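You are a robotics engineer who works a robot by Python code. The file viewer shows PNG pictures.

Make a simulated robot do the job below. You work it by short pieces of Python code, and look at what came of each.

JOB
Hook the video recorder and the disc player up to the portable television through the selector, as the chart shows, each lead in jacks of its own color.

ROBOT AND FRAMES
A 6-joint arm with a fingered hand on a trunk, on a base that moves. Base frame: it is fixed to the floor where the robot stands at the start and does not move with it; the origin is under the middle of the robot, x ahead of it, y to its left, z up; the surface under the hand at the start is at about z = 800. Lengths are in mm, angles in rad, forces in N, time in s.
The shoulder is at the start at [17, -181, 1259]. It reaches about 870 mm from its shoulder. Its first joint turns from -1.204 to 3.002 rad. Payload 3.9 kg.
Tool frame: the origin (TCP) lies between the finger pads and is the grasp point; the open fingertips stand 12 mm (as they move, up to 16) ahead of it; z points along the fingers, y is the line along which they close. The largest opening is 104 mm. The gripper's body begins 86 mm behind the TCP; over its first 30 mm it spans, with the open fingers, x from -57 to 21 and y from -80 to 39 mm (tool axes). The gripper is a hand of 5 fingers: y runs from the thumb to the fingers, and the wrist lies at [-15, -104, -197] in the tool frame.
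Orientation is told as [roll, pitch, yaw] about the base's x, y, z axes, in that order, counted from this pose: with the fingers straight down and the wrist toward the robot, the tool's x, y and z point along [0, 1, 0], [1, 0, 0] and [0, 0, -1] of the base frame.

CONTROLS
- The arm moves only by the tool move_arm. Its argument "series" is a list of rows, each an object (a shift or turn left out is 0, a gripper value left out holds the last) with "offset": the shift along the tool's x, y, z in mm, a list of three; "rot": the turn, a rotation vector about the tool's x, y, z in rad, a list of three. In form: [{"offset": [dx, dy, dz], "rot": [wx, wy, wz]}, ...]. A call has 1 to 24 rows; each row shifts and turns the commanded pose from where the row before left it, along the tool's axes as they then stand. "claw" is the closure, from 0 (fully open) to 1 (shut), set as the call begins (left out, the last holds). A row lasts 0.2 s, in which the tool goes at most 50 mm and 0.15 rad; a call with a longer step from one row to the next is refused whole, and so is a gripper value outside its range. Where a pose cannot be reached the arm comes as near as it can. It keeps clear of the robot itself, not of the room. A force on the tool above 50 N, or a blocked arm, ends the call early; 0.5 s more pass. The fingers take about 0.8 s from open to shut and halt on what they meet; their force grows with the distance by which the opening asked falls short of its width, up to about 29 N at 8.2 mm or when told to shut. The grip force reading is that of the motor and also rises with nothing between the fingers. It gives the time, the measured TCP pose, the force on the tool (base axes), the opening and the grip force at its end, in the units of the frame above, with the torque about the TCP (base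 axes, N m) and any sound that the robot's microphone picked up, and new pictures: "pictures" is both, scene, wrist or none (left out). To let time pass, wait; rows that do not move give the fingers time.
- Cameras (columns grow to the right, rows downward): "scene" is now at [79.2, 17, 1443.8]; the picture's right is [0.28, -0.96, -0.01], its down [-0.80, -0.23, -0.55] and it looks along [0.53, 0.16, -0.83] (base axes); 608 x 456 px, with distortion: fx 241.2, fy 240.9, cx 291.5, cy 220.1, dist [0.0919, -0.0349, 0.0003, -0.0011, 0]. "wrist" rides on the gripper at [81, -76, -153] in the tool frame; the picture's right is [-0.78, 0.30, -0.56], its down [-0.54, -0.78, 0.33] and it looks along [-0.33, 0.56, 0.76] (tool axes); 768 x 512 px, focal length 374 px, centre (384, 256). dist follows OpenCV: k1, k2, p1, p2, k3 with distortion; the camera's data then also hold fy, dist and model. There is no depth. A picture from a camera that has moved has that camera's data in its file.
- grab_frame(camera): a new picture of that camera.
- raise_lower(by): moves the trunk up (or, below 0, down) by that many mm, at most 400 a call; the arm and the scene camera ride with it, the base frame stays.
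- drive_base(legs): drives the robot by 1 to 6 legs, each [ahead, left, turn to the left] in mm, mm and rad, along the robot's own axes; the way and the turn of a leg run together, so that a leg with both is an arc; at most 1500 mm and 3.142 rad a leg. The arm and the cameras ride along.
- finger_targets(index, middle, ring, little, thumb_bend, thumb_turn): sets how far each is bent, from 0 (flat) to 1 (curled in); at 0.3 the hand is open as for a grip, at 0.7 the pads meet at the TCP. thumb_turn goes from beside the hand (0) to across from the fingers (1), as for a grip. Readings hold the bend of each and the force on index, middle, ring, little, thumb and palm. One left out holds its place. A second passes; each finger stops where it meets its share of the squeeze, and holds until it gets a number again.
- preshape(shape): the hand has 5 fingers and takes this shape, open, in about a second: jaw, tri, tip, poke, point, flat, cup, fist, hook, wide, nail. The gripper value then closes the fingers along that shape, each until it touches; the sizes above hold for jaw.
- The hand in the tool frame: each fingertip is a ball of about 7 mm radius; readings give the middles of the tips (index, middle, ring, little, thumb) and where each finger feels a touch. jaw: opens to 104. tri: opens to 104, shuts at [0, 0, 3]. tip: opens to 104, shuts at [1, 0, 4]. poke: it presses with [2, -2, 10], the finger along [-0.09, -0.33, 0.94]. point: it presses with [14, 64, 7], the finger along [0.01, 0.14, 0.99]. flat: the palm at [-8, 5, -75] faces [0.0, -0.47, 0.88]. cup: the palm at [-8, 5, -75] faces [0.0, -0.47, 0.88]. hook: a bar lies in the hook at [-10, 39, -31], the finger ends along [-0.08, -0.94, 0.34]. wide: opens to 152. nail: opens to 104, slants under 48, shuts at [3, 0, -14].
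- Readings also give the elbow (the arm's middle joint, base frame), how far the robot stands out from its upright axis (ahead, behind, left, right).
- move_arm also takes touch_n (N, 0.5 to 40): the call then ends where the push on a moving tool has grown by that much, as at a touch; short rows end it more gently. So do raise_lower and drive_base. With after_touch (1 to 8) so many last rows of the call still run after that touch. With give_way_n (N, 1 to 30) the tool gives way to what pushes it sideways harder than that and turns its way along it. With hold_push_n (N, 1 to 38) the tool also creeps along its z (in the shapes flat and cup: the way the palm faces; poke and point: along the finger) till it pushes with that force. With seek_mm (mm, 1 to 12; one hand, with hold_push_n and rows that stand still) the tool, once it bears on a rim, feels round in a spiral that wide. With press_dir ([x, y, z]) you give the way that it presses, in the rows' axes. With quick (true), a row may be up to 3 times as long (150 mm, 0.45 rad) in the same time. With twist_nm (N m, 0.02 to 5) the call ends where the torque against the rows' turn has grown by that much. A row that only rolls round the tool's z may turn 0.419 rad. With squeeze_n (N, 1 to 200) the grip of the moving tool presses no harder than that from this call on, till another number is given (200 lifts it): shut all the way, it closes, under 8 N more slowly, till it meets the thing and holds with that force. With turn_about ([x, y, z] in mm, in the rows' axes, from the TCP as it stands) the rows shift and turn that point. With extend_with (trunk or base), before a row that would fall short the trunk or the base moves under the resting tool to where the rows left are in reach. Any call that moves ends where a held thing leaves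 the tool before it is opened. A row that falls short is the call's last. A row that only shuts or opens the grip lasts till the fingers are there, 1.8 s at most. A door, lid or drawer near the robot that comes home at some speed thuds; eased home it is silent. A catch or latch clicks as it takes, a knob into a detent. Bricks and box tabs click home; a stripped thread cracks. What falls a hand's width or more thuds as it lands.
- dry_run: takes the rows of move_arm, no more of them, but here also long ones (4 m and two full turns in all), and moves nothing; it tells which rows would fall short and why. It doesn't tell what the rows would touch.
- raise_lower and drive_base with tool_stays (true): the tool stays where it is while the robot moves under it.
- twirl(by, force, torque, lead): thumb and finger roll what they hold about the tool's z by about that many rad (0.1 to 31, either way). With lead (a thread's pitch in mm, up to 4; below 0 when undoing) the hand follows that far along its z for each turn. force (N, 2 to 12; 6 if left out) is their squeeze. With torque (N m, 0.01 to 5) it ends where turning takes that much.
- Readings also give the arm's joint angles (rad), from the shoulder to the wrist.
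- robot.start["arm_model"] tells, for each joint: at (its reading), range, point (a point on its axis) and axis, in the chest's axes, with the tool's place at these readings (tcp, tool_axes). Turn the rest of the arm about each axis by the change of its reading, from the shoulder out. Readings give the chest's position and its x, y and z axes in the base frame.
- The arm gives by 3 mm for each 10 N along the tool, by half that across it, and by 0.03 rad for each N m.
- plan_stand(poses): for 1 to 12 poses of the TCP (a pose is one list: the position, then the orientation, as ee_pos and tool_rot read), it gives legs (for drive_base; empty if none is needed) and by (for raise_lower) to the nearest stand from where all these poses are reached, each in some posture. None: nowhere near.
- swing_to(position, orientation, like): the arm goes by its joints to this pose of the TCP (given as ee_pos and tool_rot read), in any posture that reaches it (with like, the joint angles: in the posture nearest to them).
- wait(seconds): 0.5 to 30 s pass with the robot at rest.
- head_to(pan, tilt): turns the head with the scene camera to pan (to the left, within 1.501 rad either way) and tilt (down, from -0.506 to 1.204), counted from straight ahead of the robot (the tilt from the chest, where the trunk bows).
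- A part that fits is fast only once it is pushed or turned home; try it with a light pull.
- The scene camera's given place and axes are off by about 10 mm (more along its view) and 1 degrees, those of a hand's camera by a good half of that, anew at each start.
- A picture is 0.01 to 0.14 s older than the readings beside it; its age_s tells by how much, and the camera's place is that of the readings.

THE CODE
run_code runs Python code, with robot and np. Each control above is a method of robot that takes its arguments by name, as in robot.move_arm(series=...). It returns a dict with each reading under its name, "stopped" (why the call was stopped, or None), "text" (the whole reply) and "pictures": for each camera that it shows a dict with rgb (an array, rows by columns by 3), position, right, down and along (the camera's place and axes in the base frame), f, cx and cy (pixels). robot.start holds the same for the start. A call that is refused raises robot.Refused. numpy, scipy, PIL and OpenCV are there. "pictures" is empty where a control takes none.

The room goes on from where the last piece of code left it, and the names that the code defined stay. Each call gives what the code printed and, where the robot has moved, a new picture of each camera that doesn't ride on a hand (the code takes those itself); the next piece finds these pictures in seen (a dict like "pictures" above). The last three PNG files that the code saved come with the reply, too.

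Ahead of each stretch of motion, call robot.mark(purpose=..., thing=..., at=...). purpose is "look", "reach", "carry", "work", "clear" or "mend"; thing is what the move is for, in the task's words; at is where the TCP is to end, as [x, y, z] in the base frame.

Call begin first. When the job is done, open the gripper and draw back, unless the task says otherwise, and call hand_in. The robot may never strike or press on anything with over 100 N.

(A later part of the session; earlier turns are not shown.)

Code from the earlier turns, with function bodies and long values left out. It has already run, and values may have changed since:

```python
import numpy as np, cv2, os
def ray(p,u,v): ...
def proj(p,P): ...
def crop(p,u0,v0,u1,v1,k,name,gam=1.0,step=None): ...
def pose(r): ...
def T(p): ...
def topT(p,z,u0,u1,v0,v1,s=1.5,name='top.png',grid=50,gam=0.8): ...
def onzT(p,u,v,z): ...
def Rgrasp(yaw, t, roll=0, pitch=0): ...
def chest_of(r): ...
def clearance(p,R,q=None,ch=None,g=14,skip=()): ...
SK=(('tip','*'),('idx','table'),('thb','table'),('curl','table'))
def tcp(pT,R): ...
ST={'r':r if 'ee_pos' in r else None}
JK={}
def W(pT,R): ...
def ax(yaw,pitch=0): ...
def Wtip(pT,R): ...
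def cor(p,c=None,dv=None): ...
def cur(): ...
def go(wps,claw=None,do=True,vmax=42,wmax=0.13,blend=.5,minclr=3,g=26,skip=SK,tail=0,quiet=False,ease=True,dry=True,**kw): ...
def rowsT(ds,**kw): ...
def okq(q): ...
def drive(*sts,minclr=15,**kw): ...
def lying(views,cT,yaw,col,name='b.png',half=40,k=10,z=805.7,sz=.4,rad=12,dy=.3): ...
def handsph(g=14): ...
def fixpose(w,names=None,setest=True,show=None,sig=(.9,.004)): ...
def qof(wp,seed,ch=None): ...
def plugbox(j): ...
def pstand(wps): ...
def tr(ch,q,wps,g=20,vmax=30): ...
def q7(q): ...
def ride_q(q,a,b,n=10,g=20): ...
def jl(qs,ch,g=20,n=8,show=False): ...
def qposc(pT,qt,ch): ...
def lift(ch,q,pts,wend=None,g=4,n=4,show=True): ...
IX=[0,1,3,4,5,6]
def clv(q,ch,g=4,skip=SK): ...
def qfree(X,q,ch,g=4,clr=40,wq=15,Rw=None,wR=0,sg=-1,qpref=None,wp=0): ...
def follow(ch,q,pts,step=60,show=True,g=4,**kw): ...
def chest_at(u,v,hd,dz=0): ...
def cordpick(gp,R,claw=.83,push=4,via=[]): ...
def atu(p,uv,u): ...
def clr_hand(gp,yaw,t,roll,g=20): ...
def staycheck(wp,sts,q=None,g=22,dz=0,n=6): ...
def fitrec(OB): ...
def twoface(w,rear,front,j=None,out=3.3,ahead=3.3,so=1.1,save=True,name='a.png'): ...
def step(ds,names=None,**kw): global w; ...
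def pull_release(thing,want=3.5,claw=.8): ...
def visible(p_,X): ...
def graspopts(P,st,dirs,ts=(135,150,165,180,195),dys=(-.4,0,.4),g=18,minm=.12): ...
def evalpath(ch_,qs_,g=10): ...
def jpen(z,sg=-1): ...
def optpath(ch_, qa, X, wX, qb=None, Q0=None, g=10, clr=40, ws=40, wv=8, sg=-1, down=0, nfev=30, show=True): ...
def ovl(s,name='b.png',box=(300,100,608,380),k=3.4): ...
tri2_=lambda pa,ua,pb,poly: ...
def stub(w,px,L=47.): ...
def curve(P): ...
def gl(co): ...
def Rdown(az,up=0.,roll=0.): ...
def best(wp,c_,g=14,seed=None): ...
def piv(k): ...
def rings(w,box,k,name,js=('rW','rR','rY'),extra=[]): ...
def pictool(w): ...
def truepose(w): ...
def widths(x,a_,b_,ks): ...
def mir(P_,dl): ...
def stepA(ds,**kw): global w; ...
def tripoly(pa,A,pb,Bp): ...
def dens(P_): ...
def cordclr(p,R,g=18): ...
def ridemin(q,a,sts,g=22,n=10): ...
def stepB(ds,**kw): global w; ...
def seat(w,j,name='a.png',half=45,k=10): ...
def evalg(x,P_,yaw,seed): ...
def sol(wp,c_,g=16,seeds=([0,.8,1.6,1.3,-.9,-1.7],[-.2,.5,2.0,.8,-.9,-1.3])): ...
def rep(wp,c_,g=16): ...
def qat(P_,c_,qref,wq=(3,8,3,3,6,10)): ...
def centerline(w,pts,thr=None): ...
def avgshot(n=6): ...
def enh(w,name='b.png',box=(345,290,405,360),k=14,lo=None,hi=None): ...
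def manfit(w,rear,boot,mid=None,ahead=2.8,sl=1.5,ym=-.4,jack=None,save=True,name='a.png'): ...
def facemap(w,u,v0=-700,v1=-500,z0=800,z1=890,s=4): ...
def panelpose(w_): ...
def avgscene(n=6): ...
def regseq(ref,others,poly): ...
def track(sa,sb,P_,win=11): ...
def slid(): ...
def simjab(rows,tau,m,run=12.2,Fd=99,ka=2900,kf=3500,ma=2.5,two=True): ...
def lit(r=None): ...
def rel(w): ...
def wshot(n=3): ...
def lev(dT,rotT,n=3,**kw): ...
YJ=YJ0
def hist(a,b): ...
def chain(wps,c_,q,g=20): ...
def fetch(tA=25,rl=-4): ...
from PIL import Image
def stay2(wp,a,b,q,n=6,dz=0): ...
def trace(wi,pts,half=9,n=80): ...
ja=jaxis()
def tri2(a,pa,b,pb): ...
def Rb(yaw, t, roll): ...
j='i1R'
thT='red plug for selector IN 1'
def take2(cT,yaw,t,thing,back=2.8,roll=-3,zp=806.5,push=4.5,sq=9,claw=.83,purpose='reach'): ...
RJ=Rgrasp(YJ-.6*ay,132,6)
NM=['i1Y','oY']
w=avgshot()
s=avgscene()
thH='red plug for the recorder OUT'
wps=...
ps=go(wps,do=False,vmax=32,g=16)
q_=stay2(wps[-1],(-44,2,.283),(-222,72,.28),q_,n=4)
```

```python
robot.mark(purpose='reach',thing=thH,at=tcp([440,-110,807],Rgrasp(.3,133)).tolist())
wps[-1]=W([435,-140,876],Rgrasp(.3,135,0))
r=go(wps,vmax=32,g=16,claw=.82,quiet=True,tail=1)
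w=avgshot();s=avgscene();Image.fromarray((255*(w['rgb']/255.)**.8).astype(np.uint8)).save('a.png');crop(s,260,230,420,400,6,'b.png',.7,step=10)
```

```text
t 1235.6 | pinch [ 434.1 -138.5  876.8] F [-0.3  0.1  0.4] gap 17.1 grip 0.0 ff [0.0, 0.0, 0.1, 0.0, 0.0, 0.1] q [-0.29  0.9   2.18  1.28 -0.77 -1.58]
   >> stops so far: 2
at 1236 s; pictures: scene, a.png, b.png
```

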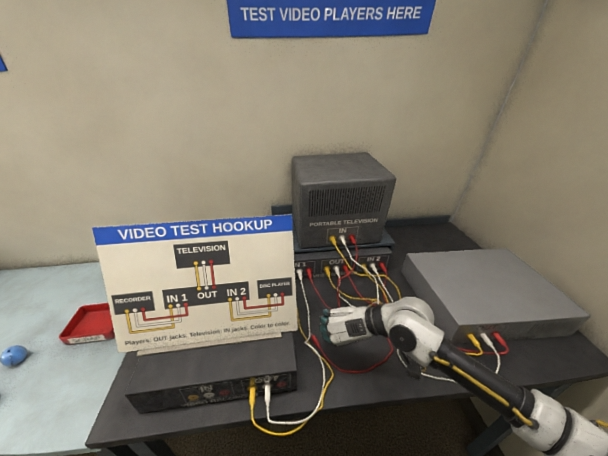

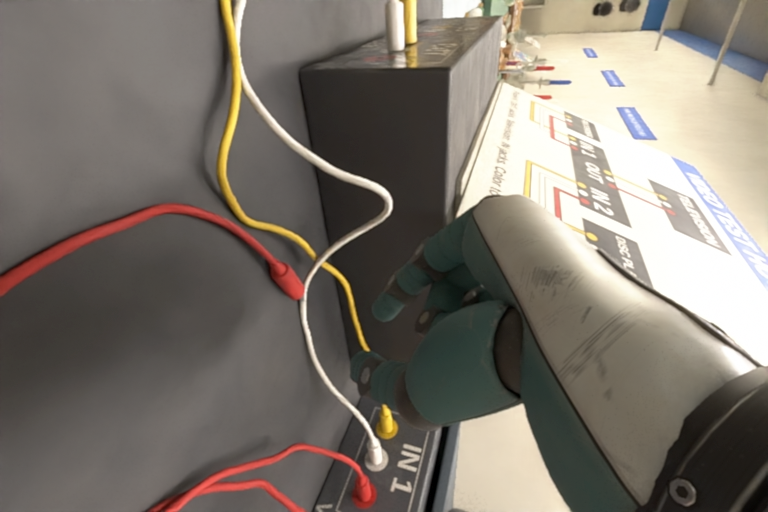

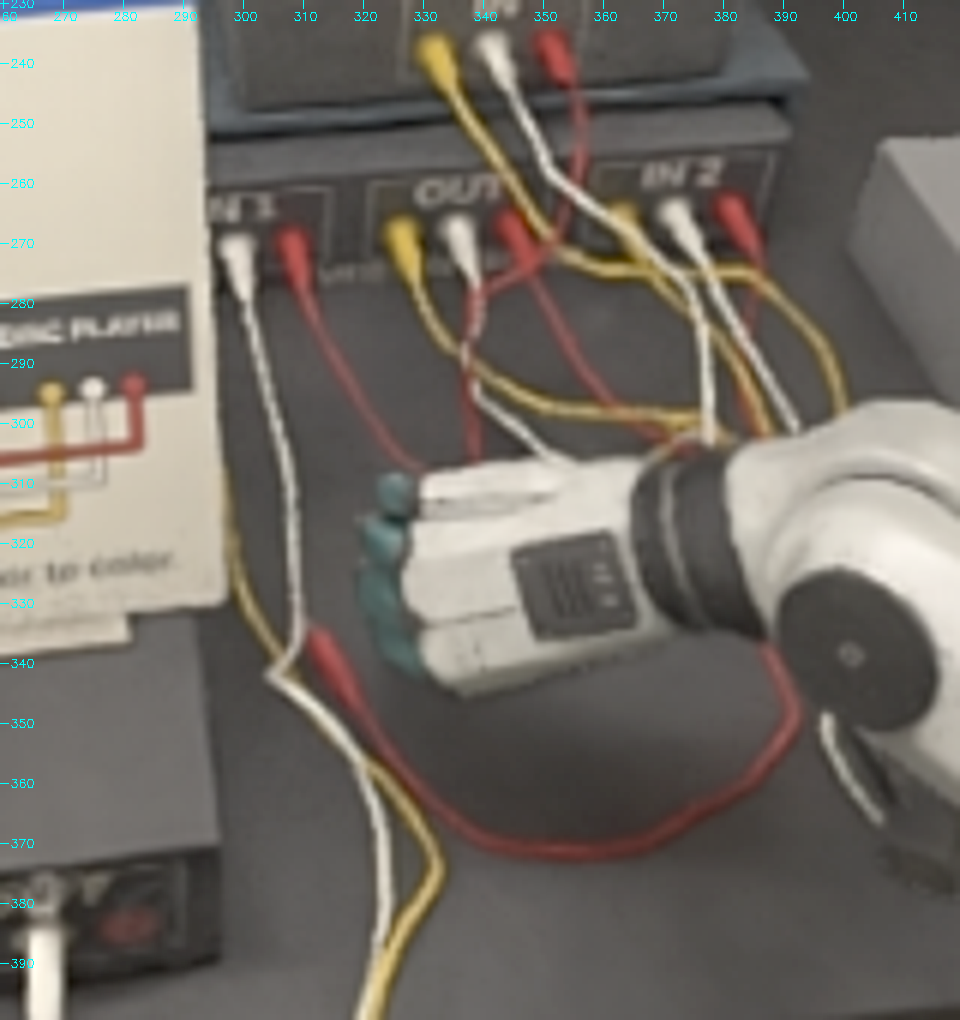

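```python
wc=cor(w);sc=cor(s)
a1,a2=onzT(w,299,294,805.7),onzT(w,276,266,805.7);print(a1,a2)
c,yw=lying([w],onzT(w,288,281,805.7),np.arctan2(*(a1-a2)[[1,0]]),'R',name='a.png')
print('Y',[onzT(w,*x,801.5).round().tolist() for x in [(222,180),(245,220),(275,229),(300,241),(318,258),(340,277),(352,305)]])
for pw in [(390,205),(370,226),(345,241),(322,259),(307,285),(303,310),(312,350)]:
    o,d=ray(wc,*pw);print(pw,[(T(o+d*(z-o[2])/d[2]).round().astype(int).tolist(),proj(sc,o+d*(z-o[2])/d[2])[0].round(1).tolist()) for z in ((802,815,830) if pw[0]<350 else (830,845,860))])
im=topT(w,802,380,520,-170,-40,s=7,name='b.png',grid=20)
```

```text
[ 457.28  -100.348  805.7  ] [ 422.77  -114.976  805.7  ]
lying [ 439.5 -108.3  805.9] yaw 0.426 pitch -0.026 n [51]
Y [[361.0, -130.0, 802.0], [387.0, -124.0, 802.0], [405.0, -102.0, 802.0], [428.0, -80.0, 802.0], [454.0, -62.0, 802.0], [494.0, -34.0, 802.0], [540.0, -20.0, 802.0]]
(390, 205) [([453, 28, 830], [266.1, 335.8]), ([429, -14, 845], [281.7, 339.3]), ([406, -57, 860], [298.6, 343.1])]
(370, 226) [([445, -23, 830], [284.6, 336.4]), ([423, -58, 845], [298.2, 339.8]), ([400, -93, 860], [312.8, 343.6])]
(345, 241) [([468, -16, 802], [281.9, 334.6]), ([451, -41, 815], [290.8, 337.0]), ([430, -69, 830], [301.8, 339.9])]
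(322, 259) [([458, -58, 802], [296.6, 336.4]), ([442, -78, 815], [304.4, 338.6]), ([423, -102, 830], [314.1, 341.4])]
(307, 285) [([463, -84, 802], [305.3, 333.8]), ([446, -102, 815], [312.5, 336.3]), ([427, -123, 830], [321.3, 339.3])]
(303, 310) [([477, -96, 802], [308.4, 328.8]), ([459, -112, 815], [315.3, 331.6]), ([438, -132, 830], [323.7, 335.0])]
(312, 350) [([519, -97, 802], [306.7, 316.2]), ([496, -114, 815], [313.4, 319.7]), ([470, -133, 830], [321.6, 324.1])]
at 1236 s; pictures: a.png, b.png
```

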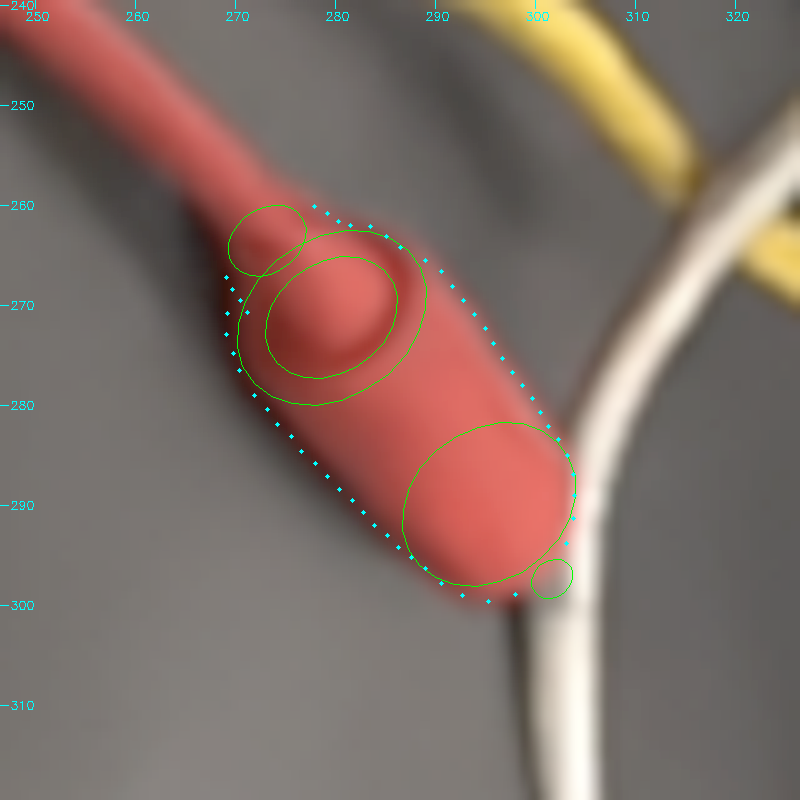

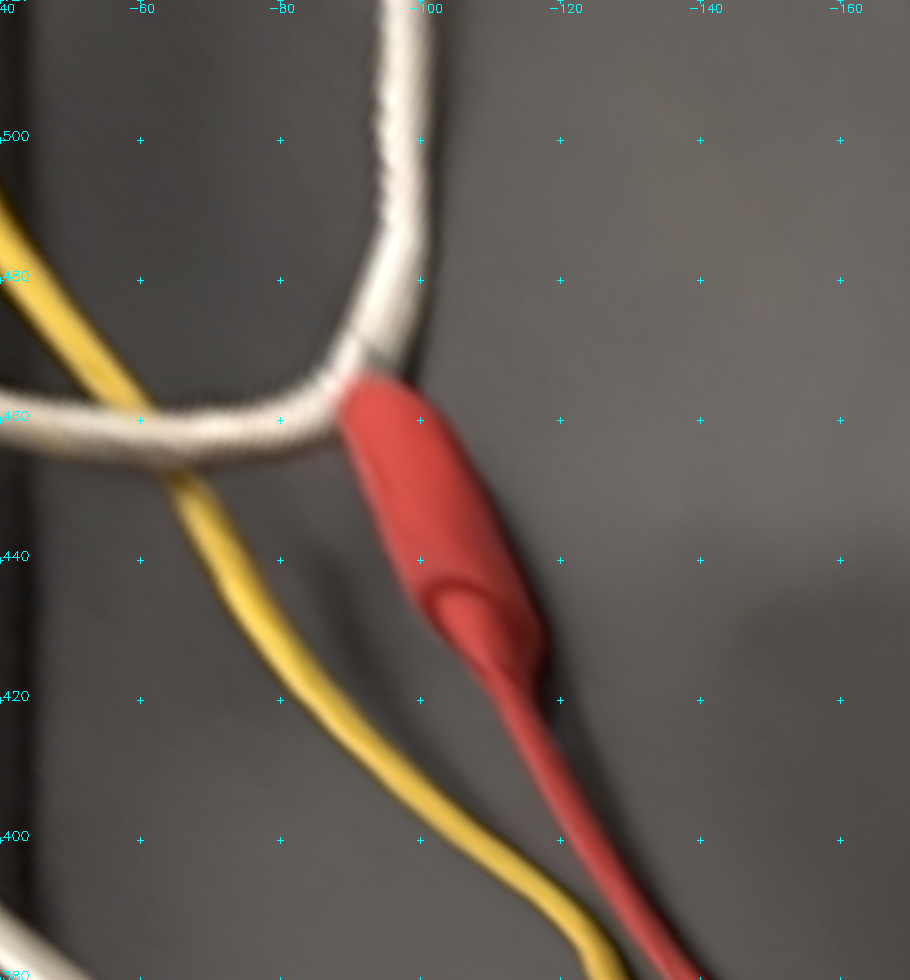

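```python
crop(w,420,0,560,260,4,'a.png',.7,step=10);crop(s,270,200,310,400,5,'b.png',.7,step=10)
print('rec corner top',tri2(sc,(295.3,370.5),wc,(448,68)),'bottom',onzT(w,300,71,800),onzT(w,330,200,800))
print('chart low corner',onzT(s,297.5,330,895))
cR=chest_at(-222,72,.28)
for yw_,t_,ro in [(.426,132.5,0),(.426,132.5,3),(.426,128,0),(.35,132.5,0),(.426,137,0)]:
    gp=c-2.8*ax(yw);gp[2]=808.5;wp=W(gp,Rgrasp(yw_,t_,ro));q_=sol(wp,cR);print(yw_,t_,ro,q_[IX].round(2),clearance(*wp,q_,cR,16,SK)[:3])
cs,rad,nm=handsph(16);p_,R_=W(gp,Rgrasp(.426,132.5,0));Pw=T(p_+cs@R_.T)
for i in np.argsort(-(Pw[:,1]+rad))[:8]: print(nm[i],Pw[i].round(),rad[i])
```

```text
rec corner top (array([328.2, -39.8, 891.8]), np.float64(0.0)) bottom [329.007 -38.707 800.   ] [422.919 -27.177 800.   ]
chart low corner [419.288 -55.763 895.   ]
0.426 132.5 0 [ 0.52  0.54  1.05  1.44 -1.28 -2.4 ] [(29.0, 'palm', 'chart'), (30.0, 'cam', 'table'), (31.0, 'curl', 'rec')]
0.426 132.5 3 [ 0.55  0.55  0.98  1.49 -1.31 -2.43] [(26.0, 'cam', 'table'), (33.0, 'curl', 'rec'), (33.0, 'palm', 'chart')]
0.426 128 0 [ 0.48  0.56  1.06  1.52 -1.23 -2.49] [(16.0, 'cam', 'table'), (32.0, 'curl', 'rec'), (33.0, 'palm', 'chart')]
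0.35 132.5 0 [ 0.45  0.55  1.15  1.42 -1.2  -2.31] [(26.0, 'palm', 'chart'), (29.0, 'curl', 'rec'), (30.0, 'cam', 'table')]
0.426 137 0 [ 0.56  0.53  1.02  1.36 -1.34 -2.34] [(26.0, 'palm', 'chart'), (30.0, 'curl', 'rec'), (44.0, 'cam', 'table')]
curl [408. -84. 837.] 9.0
curl [408. -84. 837.] 8.0
curl [416. -89. 855.] 9.0
curl [416. -89. 855.] 8.0
curl [395. -93. 853.] 9.0
palm [ 400. -100.  894.] 16.0
curl [404. -93. 869.] 9.0
idx [416. -96. 818.] 8.5
at 1236 s; pictures: a.png, b.png
```

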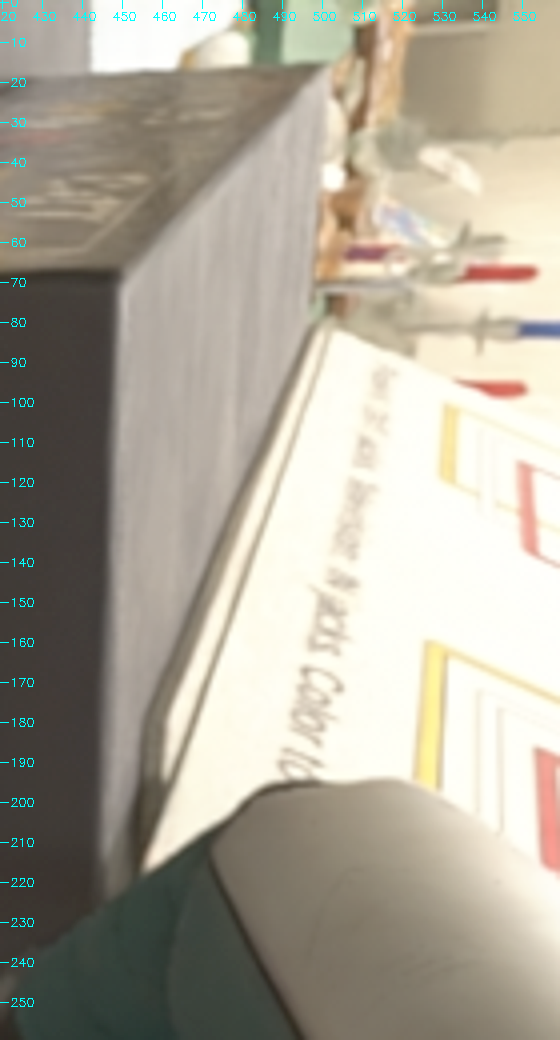

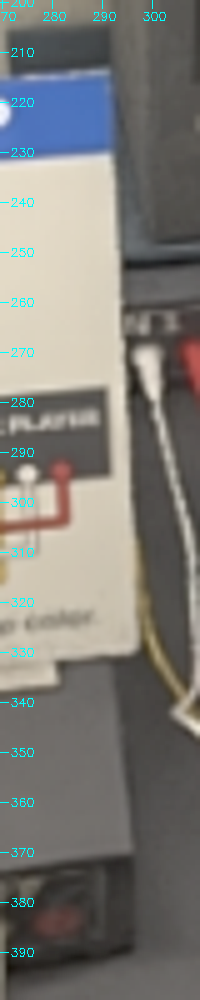

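```python
Rst=(-218,72,.29)
r=drive(Rst,tool_stays=True);ST['est']=pose(r)
w=avgshot();c,yw=lying([w],c,yw,'R',name='a.png');Image.fromarray((255*(w['rgb']/255.)**.8).astype(np.uint8)).save('b.png')
```

```text
t 1239.9 | pinch [ 437.5 -134.9  877.5] F [ 0.4 -0.1  0.4] gap 17.1 grip 0.0 ff [0.1, 0.0, 0.0, 0.0, 0.1, 0.0] q [ 0.38  0.7   1.4   1.47 -1.21 -2.03]
   >> stops so far: 2
   base [-216.   76.] 0.292
lying [ 438.  -109.2  806.4] yaw 0.432 pitch -0.066 n [51]
at 1240 s; pictures: scene, a.png, b.png
```

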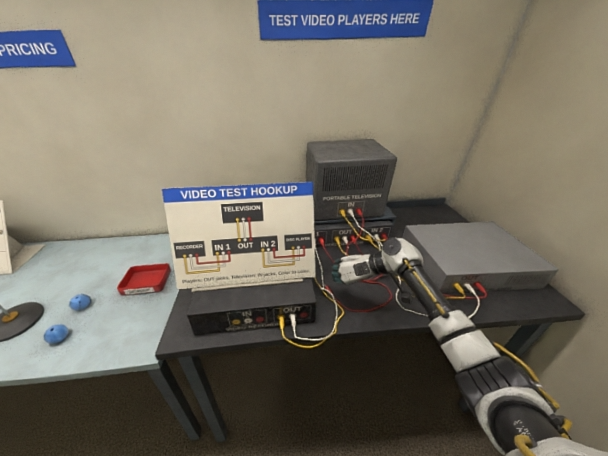

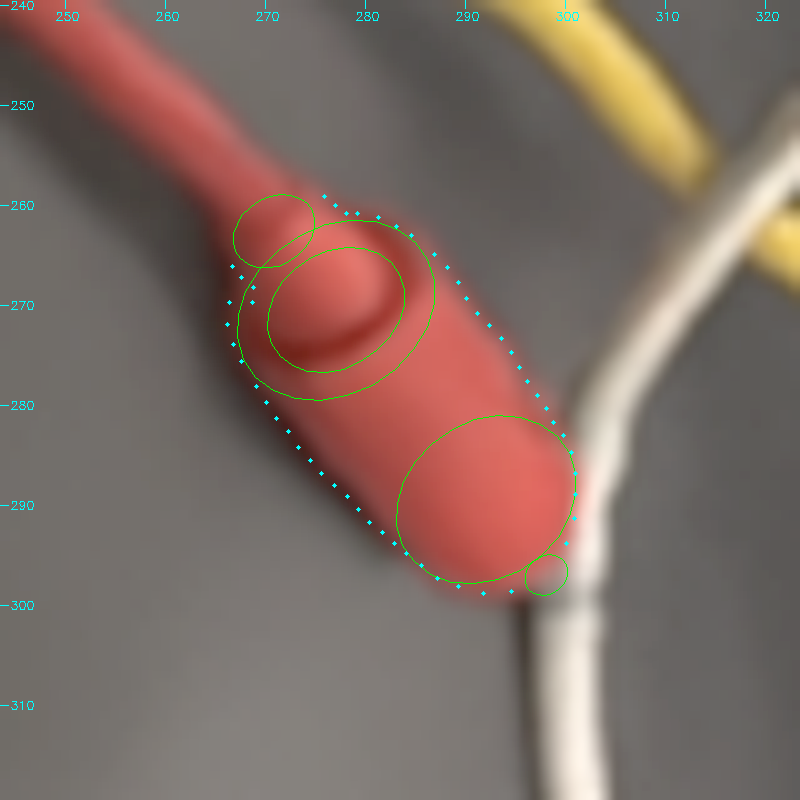

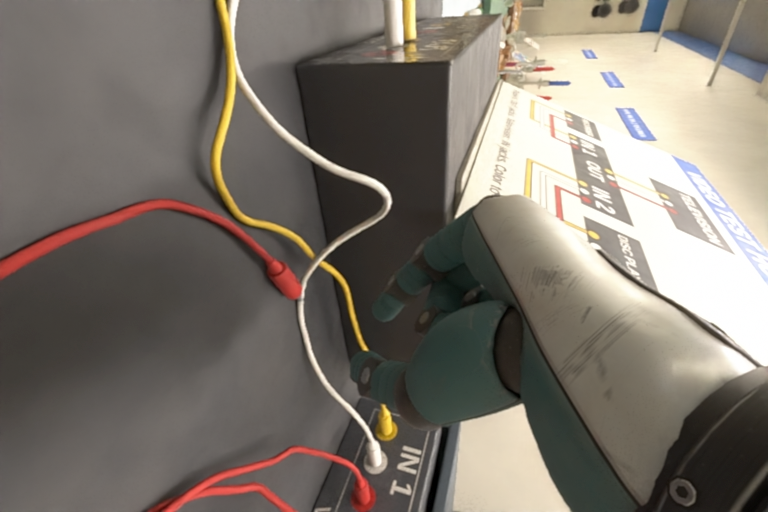

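```python
Rg=Rgrasp(.42,134,0);gp=c-2.8*ax(yw);gp[2]=807.3
r=go([W(gp+[3,-14,38],Rg),W(gp+[0,-1,21],Rg)],claw=.84,g=16,vmax=18,tail=1,quiet=True)
w=avgshot();c,yw=lying([w],c,yw,'R');off=T(truepose(w)[0]-cur()[0]);print(off);Image.fromarray((255*(w['rgb']/255.)**.75).astype(np.uint8)).save('a.png')
```

```text
t 1242.2 | pinch [ 435.3 -113.3  829.6] F [-0.1  0.  -0.1] gap 15.8 grip 0.0 ff [0.1, 0.1, 0.0, 0.0, 0.0, 0.1] q [ 0.44  0.6   1.22  1.45 -1.28 -2.26]
   >> stops so far: 2
lying [ 439.6 -108.1  805.8] yaw 0.38 pitch 0.018 n [50]
[-1.632 -1.33   0.18 ]
at 1242 s; pictures: scene, b.png, a.png
```

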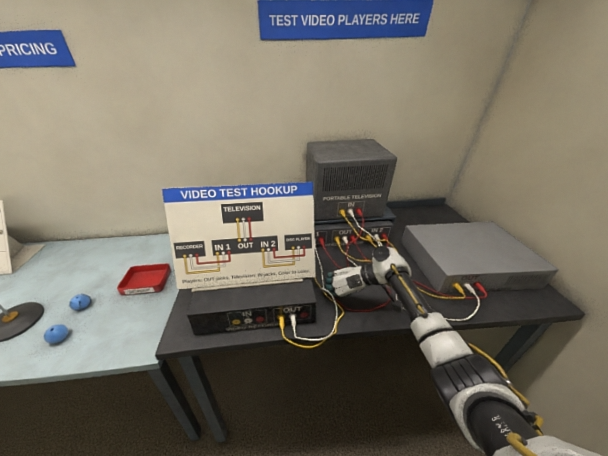

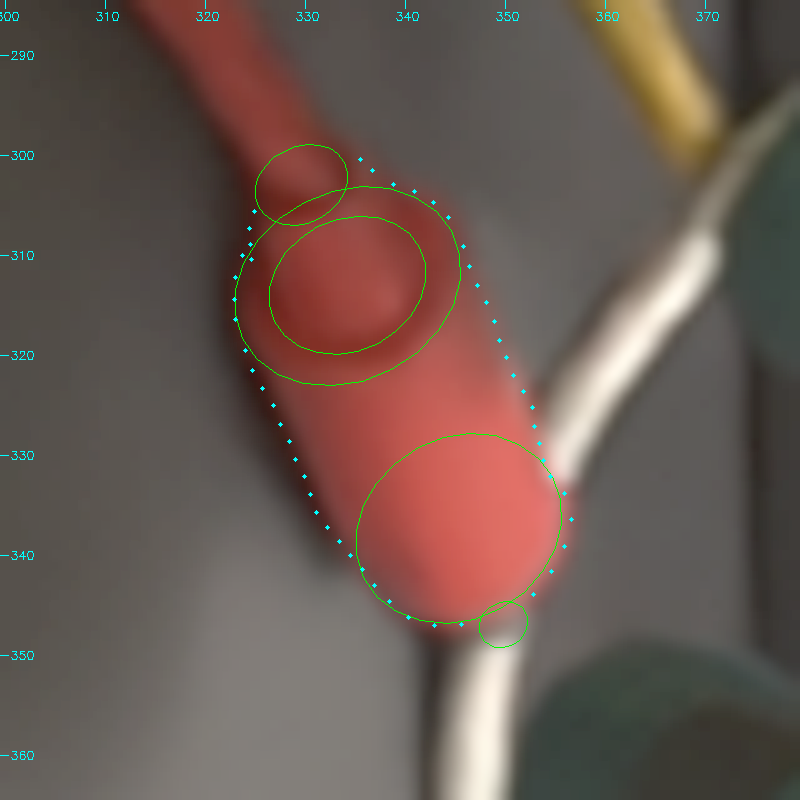

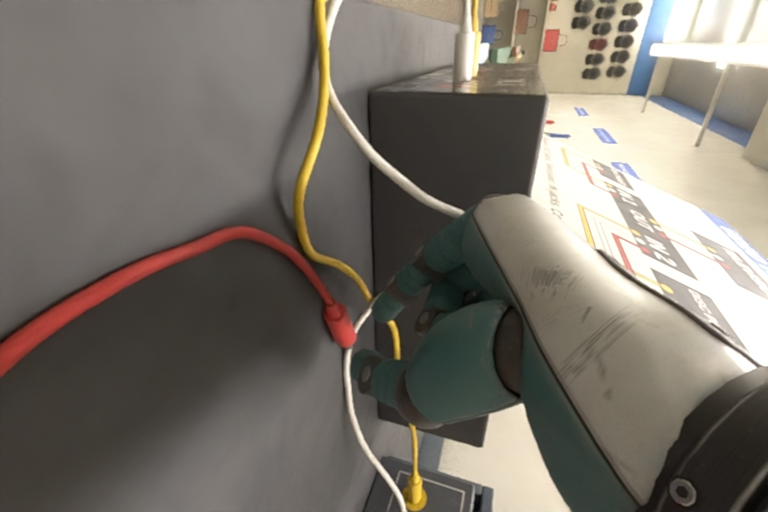

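```python
r=take2(c-off*[1,1,0],.40,132.5,thH,roll=-1,push=3.8,claw=.84,zp=806.9)
w=avgshot();enh(w,'b.png',(335,290,410,370),12,lo=15,hi=170)
```

```text
t 1243.0 | pinch [ 436.3 -106.9  808.2] F [ 1.  -0.4  2.4] gap 15.8 grip 0.0 ff [2.6, 0.1, 0.0, 0.1, 0.2, 0.0] q [ 0.44  0.56  1.17  1.43 -1.23 -2.33]
   >> touch: [[3.1, 17.4, 13.2], -, -, -, -]
   >> stops so far: 2
t 1244.2 | pinch [ 437.8 -107.3  808.9] F [-1.4  1.3  6. ] gap 0.8 grip 9.3 ff [14.7, 0.1, 0.1, 0.0, 9.5, 0.0] q [ 0.44  0.56  1.16  1.44 -1.23 -2.34]
   >> touch: [[1.4, 10.7, 8.3], -, -, -, [0.5, -3.3, 4.7]]
   >> stops so far: 2
hand [ 0.3 -0.6  8.1] [-0.68  0.    0.74] (3.0, 2.8) [-0.2, 12.1, 5.7] [-0.8, -8.6, 2.9]
at 1244 s; pictures: scene, b.png
```

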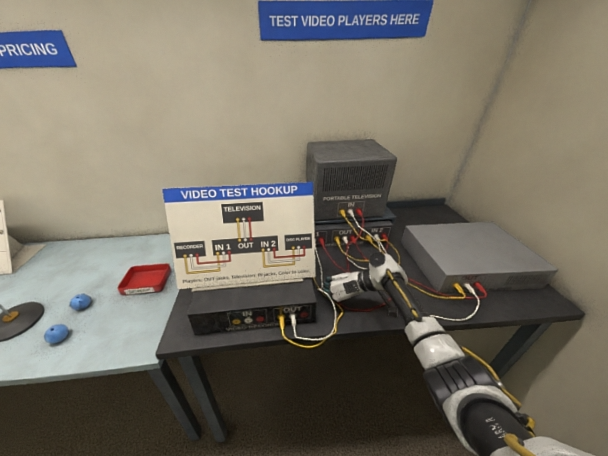

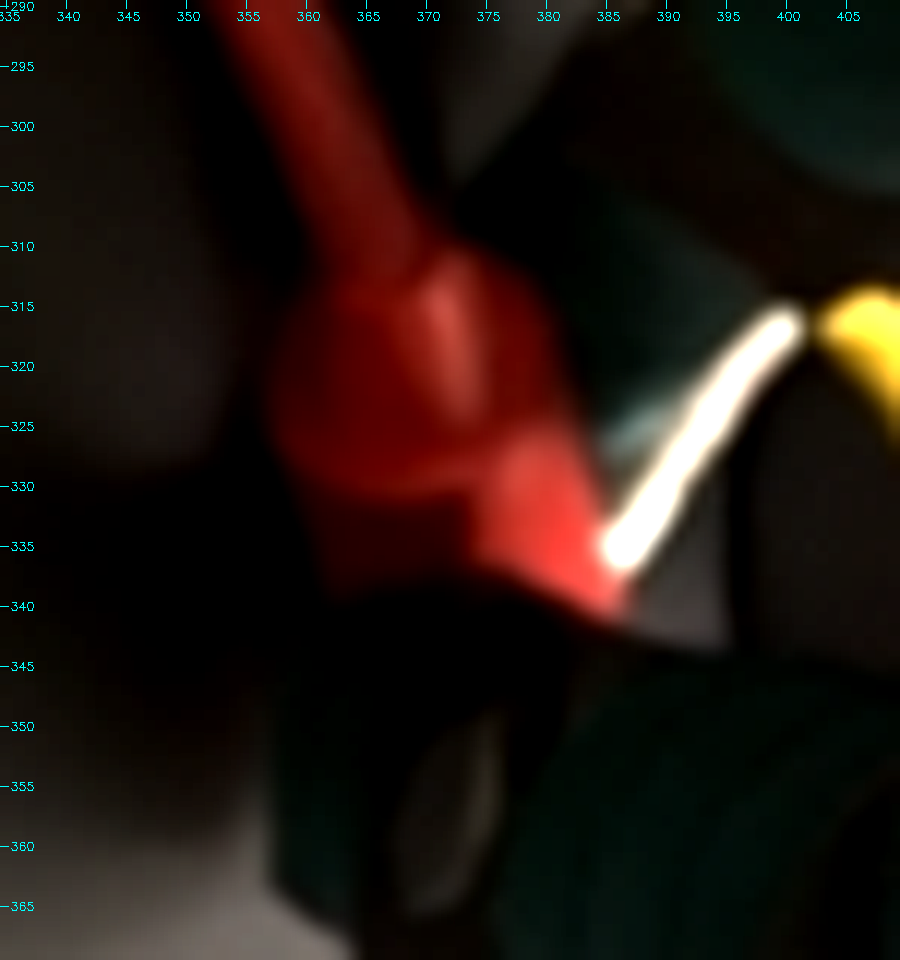

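```python
j='rR';NM=['rW','rY']
robot.mark(purpose='carry',thing=thH,at=Wtip(JK[j]-9*ja,Rgrasp(YJ,135,0))[0].tolist())
r=rowsT([[0,0,3],[-1,-1,3],[-3,-4,3],[-4,-7,3],[-5,-8,2],[-4,-5,1]]);print(r['fingertips'][0],r['fingertips'][4])
w=avgshot();enh(w,'b.png',(335,290,410,370),12,lo=15,hi=170);Image.fromarray((255*(w['rgb']/255.)**.75).astype(np.uint8)).save('a.png')
```

```text
t 1246.0 | pinch [ 420.6 -133.8  820.4] F [-0.2  0.   0.3] gap 0.0 grip 4.0 ff [5.7, 0.0, 0.0, 0.0, 5.5, 0.0] q [ 0.35  0.66  1.27  1.52 -1.22 -2.3 ]
   >> touch: [[1.9, 6.7, 6.1], -, -, -, [2.1, -6.2, 4.7]]
   >> stops so far: 2
[1.1, 11.1, 5.1] [-0.2, -11.2, 3.9]
at 1246 s; pictures: scene, b.png, a.png
```

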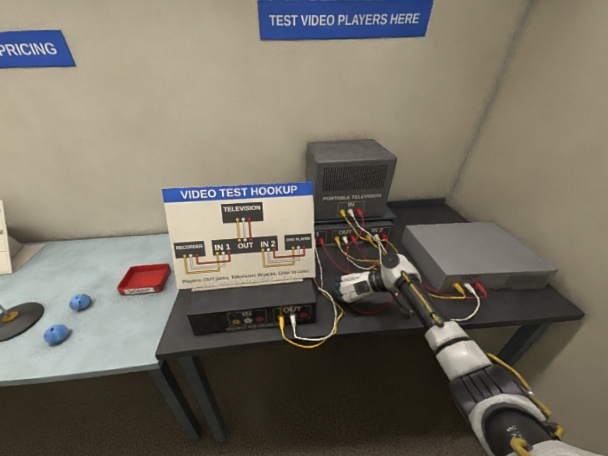

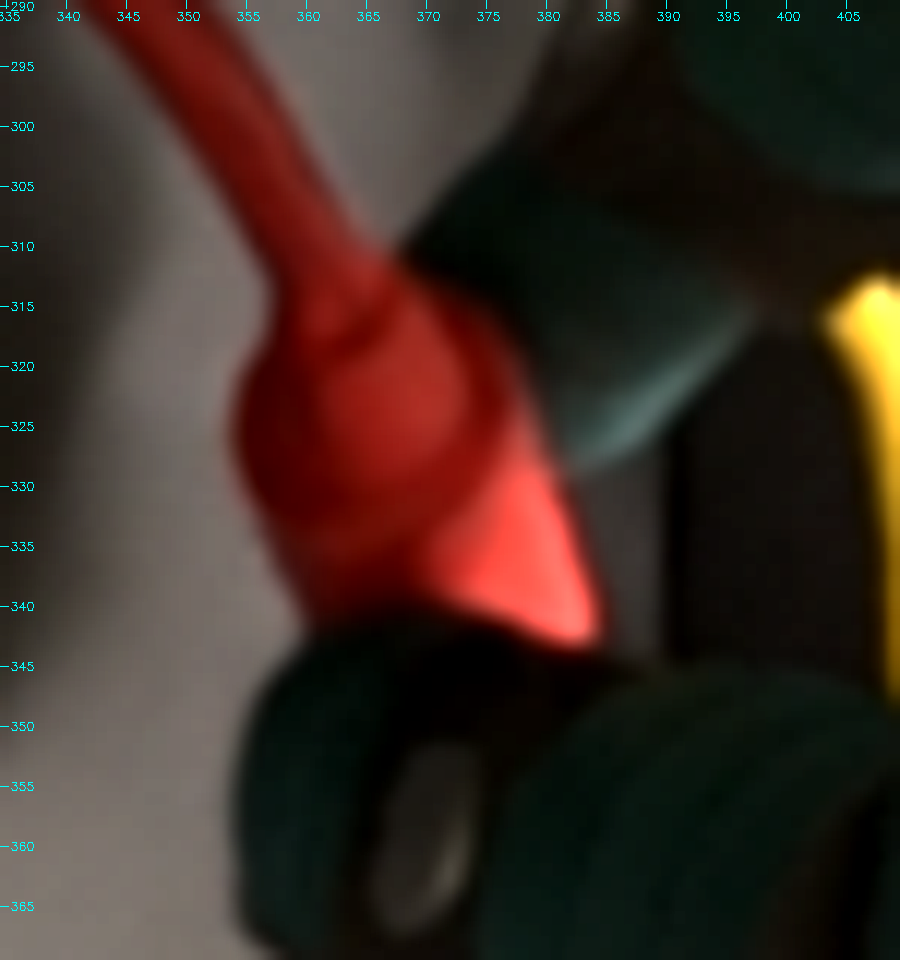

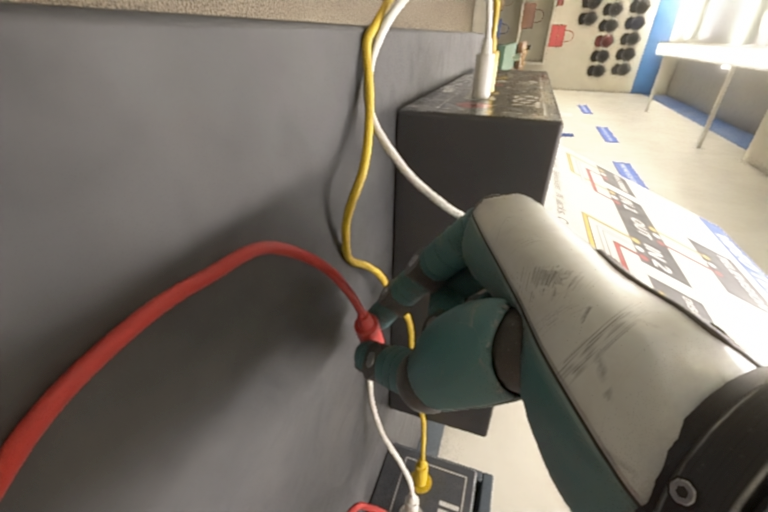

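```python
manfit(w,(365.6,324.0),(362.3,315.0),mid=(371.4,339.0),ym=0,name='a.png')
ch=chest_of(ST['r']);qn=np.array(ST['r']['joint angles'])
RJ=Rgrasp(YJ,133.5,0)
wps=[W([385,-152,830],Rgrasp(.3,132.5,0)),W([325,-148,840],Rgrasp(.15,133,-3)),W([280,-115,850],Rgrasp(.05,133,-4)),W([266,-60,853],Rgrasp(.04,131,-2)),W([272,-16,850],Rgrasp(.03,131,0)),Wtip(JK[j]-10*ja,RJ)]
chain(wps,ch,qn,g=10)
```

```text
manfit c [ 0.3 -0.3  9.7] a [-0.676  0.038  0.736] (4.1, 3.9) yaw,pitch [25.4 -0. ] 
     [ 385. -152.  830.] 0.0 [ 0.13  0.79  1.49  1.63 -1.02 -2.16] 0.83 (70.0, 'curl', 'rec') (77.0, 'curl', 'chart')
     [ 325. -148.  840.] 0.0 [-0.24  0.93  1.9   1.4  -0.65 -1.75] 0.62 (65.0, 'curl', 'rec') (107.0, 'curl', 'chart')
     [ 280. -115.  850.] 0.0 [-0.39  0.83  2.13  0.91 -0.62 -1.33] 0.39 (63.0, 'curl', 'rec') (97.0, 'curl', 'p_rW')
     [266. -60. 853.] 0.0 [-0.33  0.53  2.2   0.75 -0.8  -1.41] 0.32 (58.0, 'curl', 'p_rW') (66.0, 'curl', 'rec')
     [272. -16. 850.] 0.0 [-0.23  0.3   2.17  0.67 -0.93 -1.5 ] 0.3 (27.0, 'idx', 'p_rW') (47.0, 'curl', 'p_rY')
     [286.  -8. 846.] 0.0 [-0.16  0.25  2.12  0.64 -1.   -1.48] 0.25 (10.0, 'idx', 'p_rW') (32.0, 'curl', 'p_rY')
at 1246 s; pictures: a.png
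```

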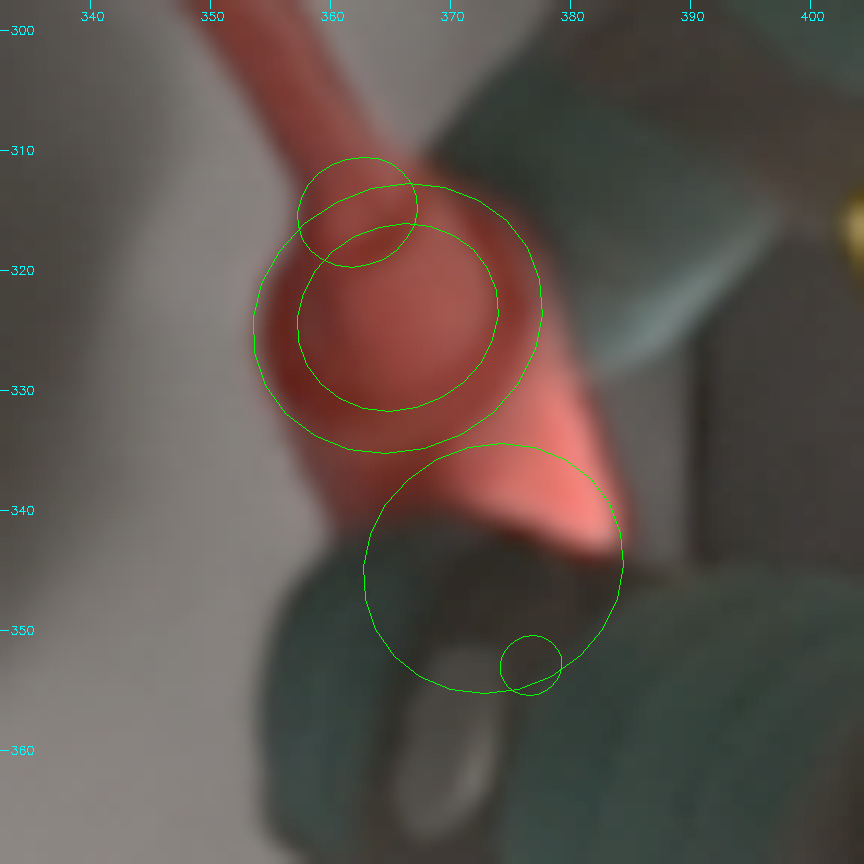

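```python
wps[2]=W([284,-115,846],Rgrasp(.05,131,-4));wps[3]=W([276,-60,850],Rgrasp(.04,130,-2));wps[4]=W([278,-16,848],Rgrasp(.03,131,0))
r=go(wps[:3],vmax=11,wmax=.05,g=9,quiet=True);print(r['fingertips'][0],r['fingertips'][4])
w=avgshot();s=avgscene();Image.fromarray((255*(w['rgb']/255.)**.75).astype(np.uint8)).save('a.png');crop(s,270,220,440,380,6,'b.png',.7,step=10)
```

```text
t 1250.3 | pinch [ 283.6 -114.9  845.8] F [-0.1 -0.9  0. ] gap 1.4 grip 3.8 ff [5.7, 0.1, 0.1, 0.0, 5.8, 0.0] q [-0.38  0.79  2.12  0.89 -0.61 -1.37]
   >> touch: [[2.2, 7.0, 5.9], -, -, -, [2.5, -4.8, 4.8]]
   >> stops so far: 2
[1.1, 11.1, 5.1] [-0.2, -11.2, 3.9]
at 1250 s; pictures: scene, a.png, b.png
```

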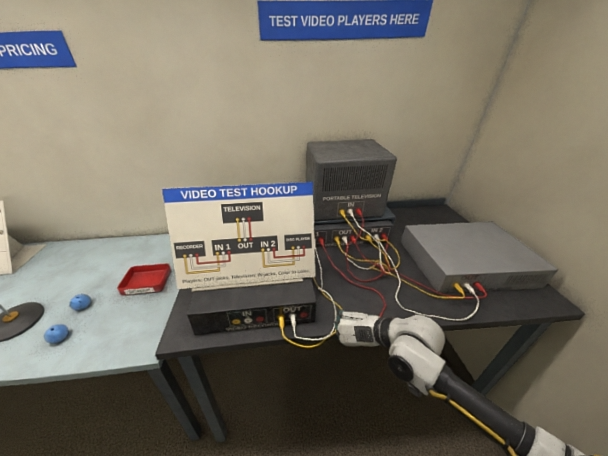

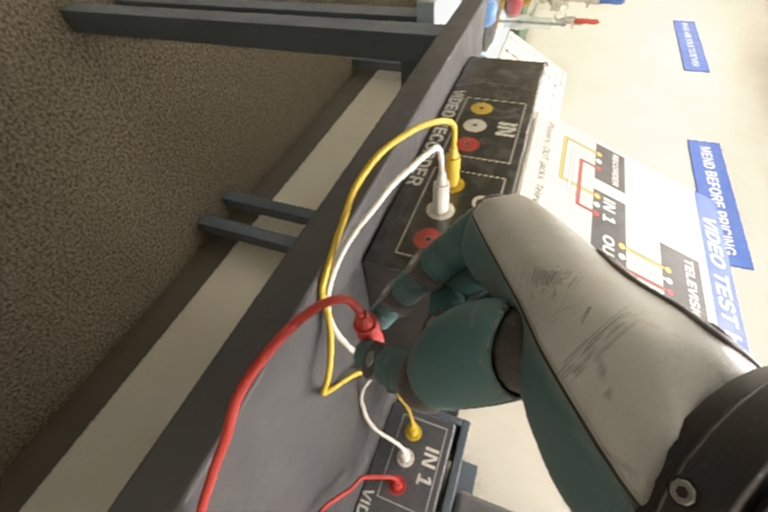

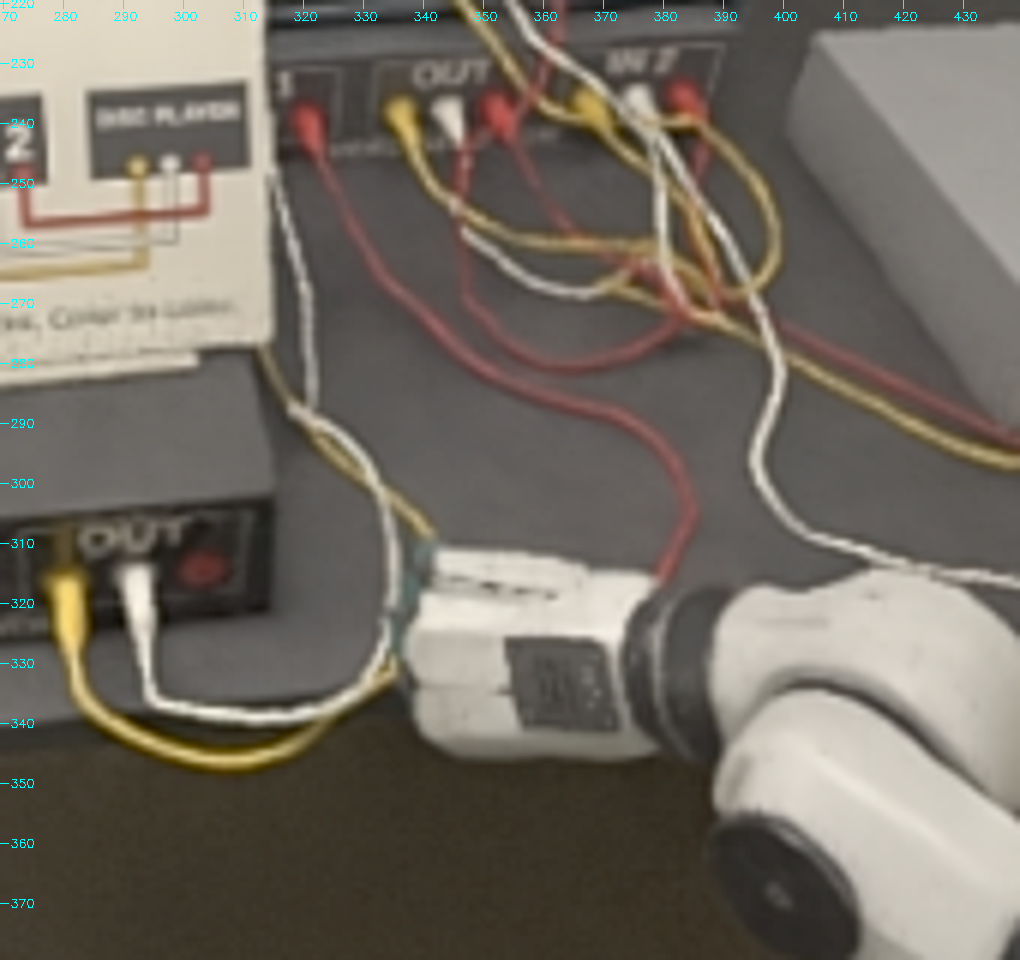

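```python
fixpose(w,names=['rY','rW','rR'],sig=(2,.005),setest=False)
rings(w,(390,150,490,270),7,'a.png')
manfit(w,(365.6,324.0),(362.3,315.0),mid=(371.4,339.0),ym=0,name='b.png',save=False)
```

```text
fixpose: no rings
manfit c [ 0.3 -0.3  9.7] a [-0.676  0.038  0.736] (4.1, 3.9) yaw,pitch [5.1 1.4]
at 1250 s; pictures: a.png, b.png
```

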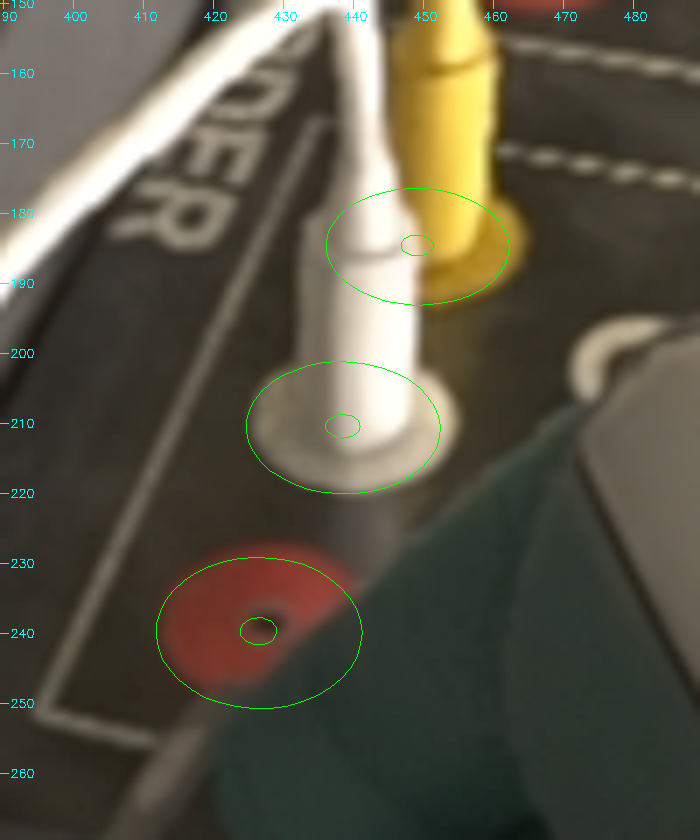

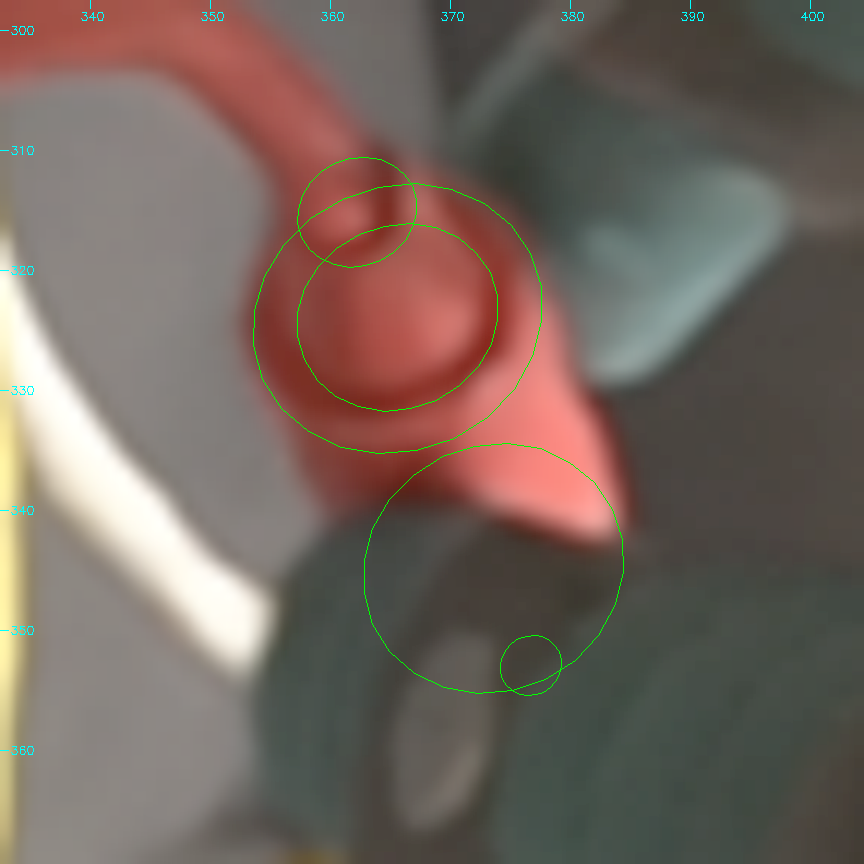

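```python
RJ=Rgrasp(YJ-.02,133,0)
r=go(wps[3:5]+[Wtip(JK[j]-10*ja,RJ)],vmax=10,wmax=.05,g=9,quiet=True,tail=1);print(r['fingertips'][0],r['fingertips'][4])
w=avgshot();Image.fromarray((255*(w['rgb']/255.)**.75).astype(np.uint8)).save('a.png');enh(w,'b.png',(342,300,402,360),15,lo=15,hi=190)
fixpose(w,names=['rY','rW'],sig=(2,.005),setest=False);rings(w,(330,230,430,400),6,'c.png')
```

```text
t 1253.3 | pinch [284.5  -8.3 844.7] F [-0.1 -0.4 -0.1] gap 1.4 grip 4.7 ff [5.8, 0.0, 0.1, 0.0, 5.7, 0.0] q [-0.16  0.22  2.13  0.6  -1.01 -1.48]
   >> touch: [[2.4, 6.7, 5.8], -, -, -, [0.6, -5.0, 5.2]]
   >> stops so far: 2
[1.1, 11.1, 5.1] [0.5, -9.7, 4.1]
fixpose {'rW': 5} med 0.28 tcp shift [ 0.3 -0.   0. ] vs est [-0.2 -0.2 -0.2]
at 1253 s; pictures: scene, a.png, b.png, c.png
```

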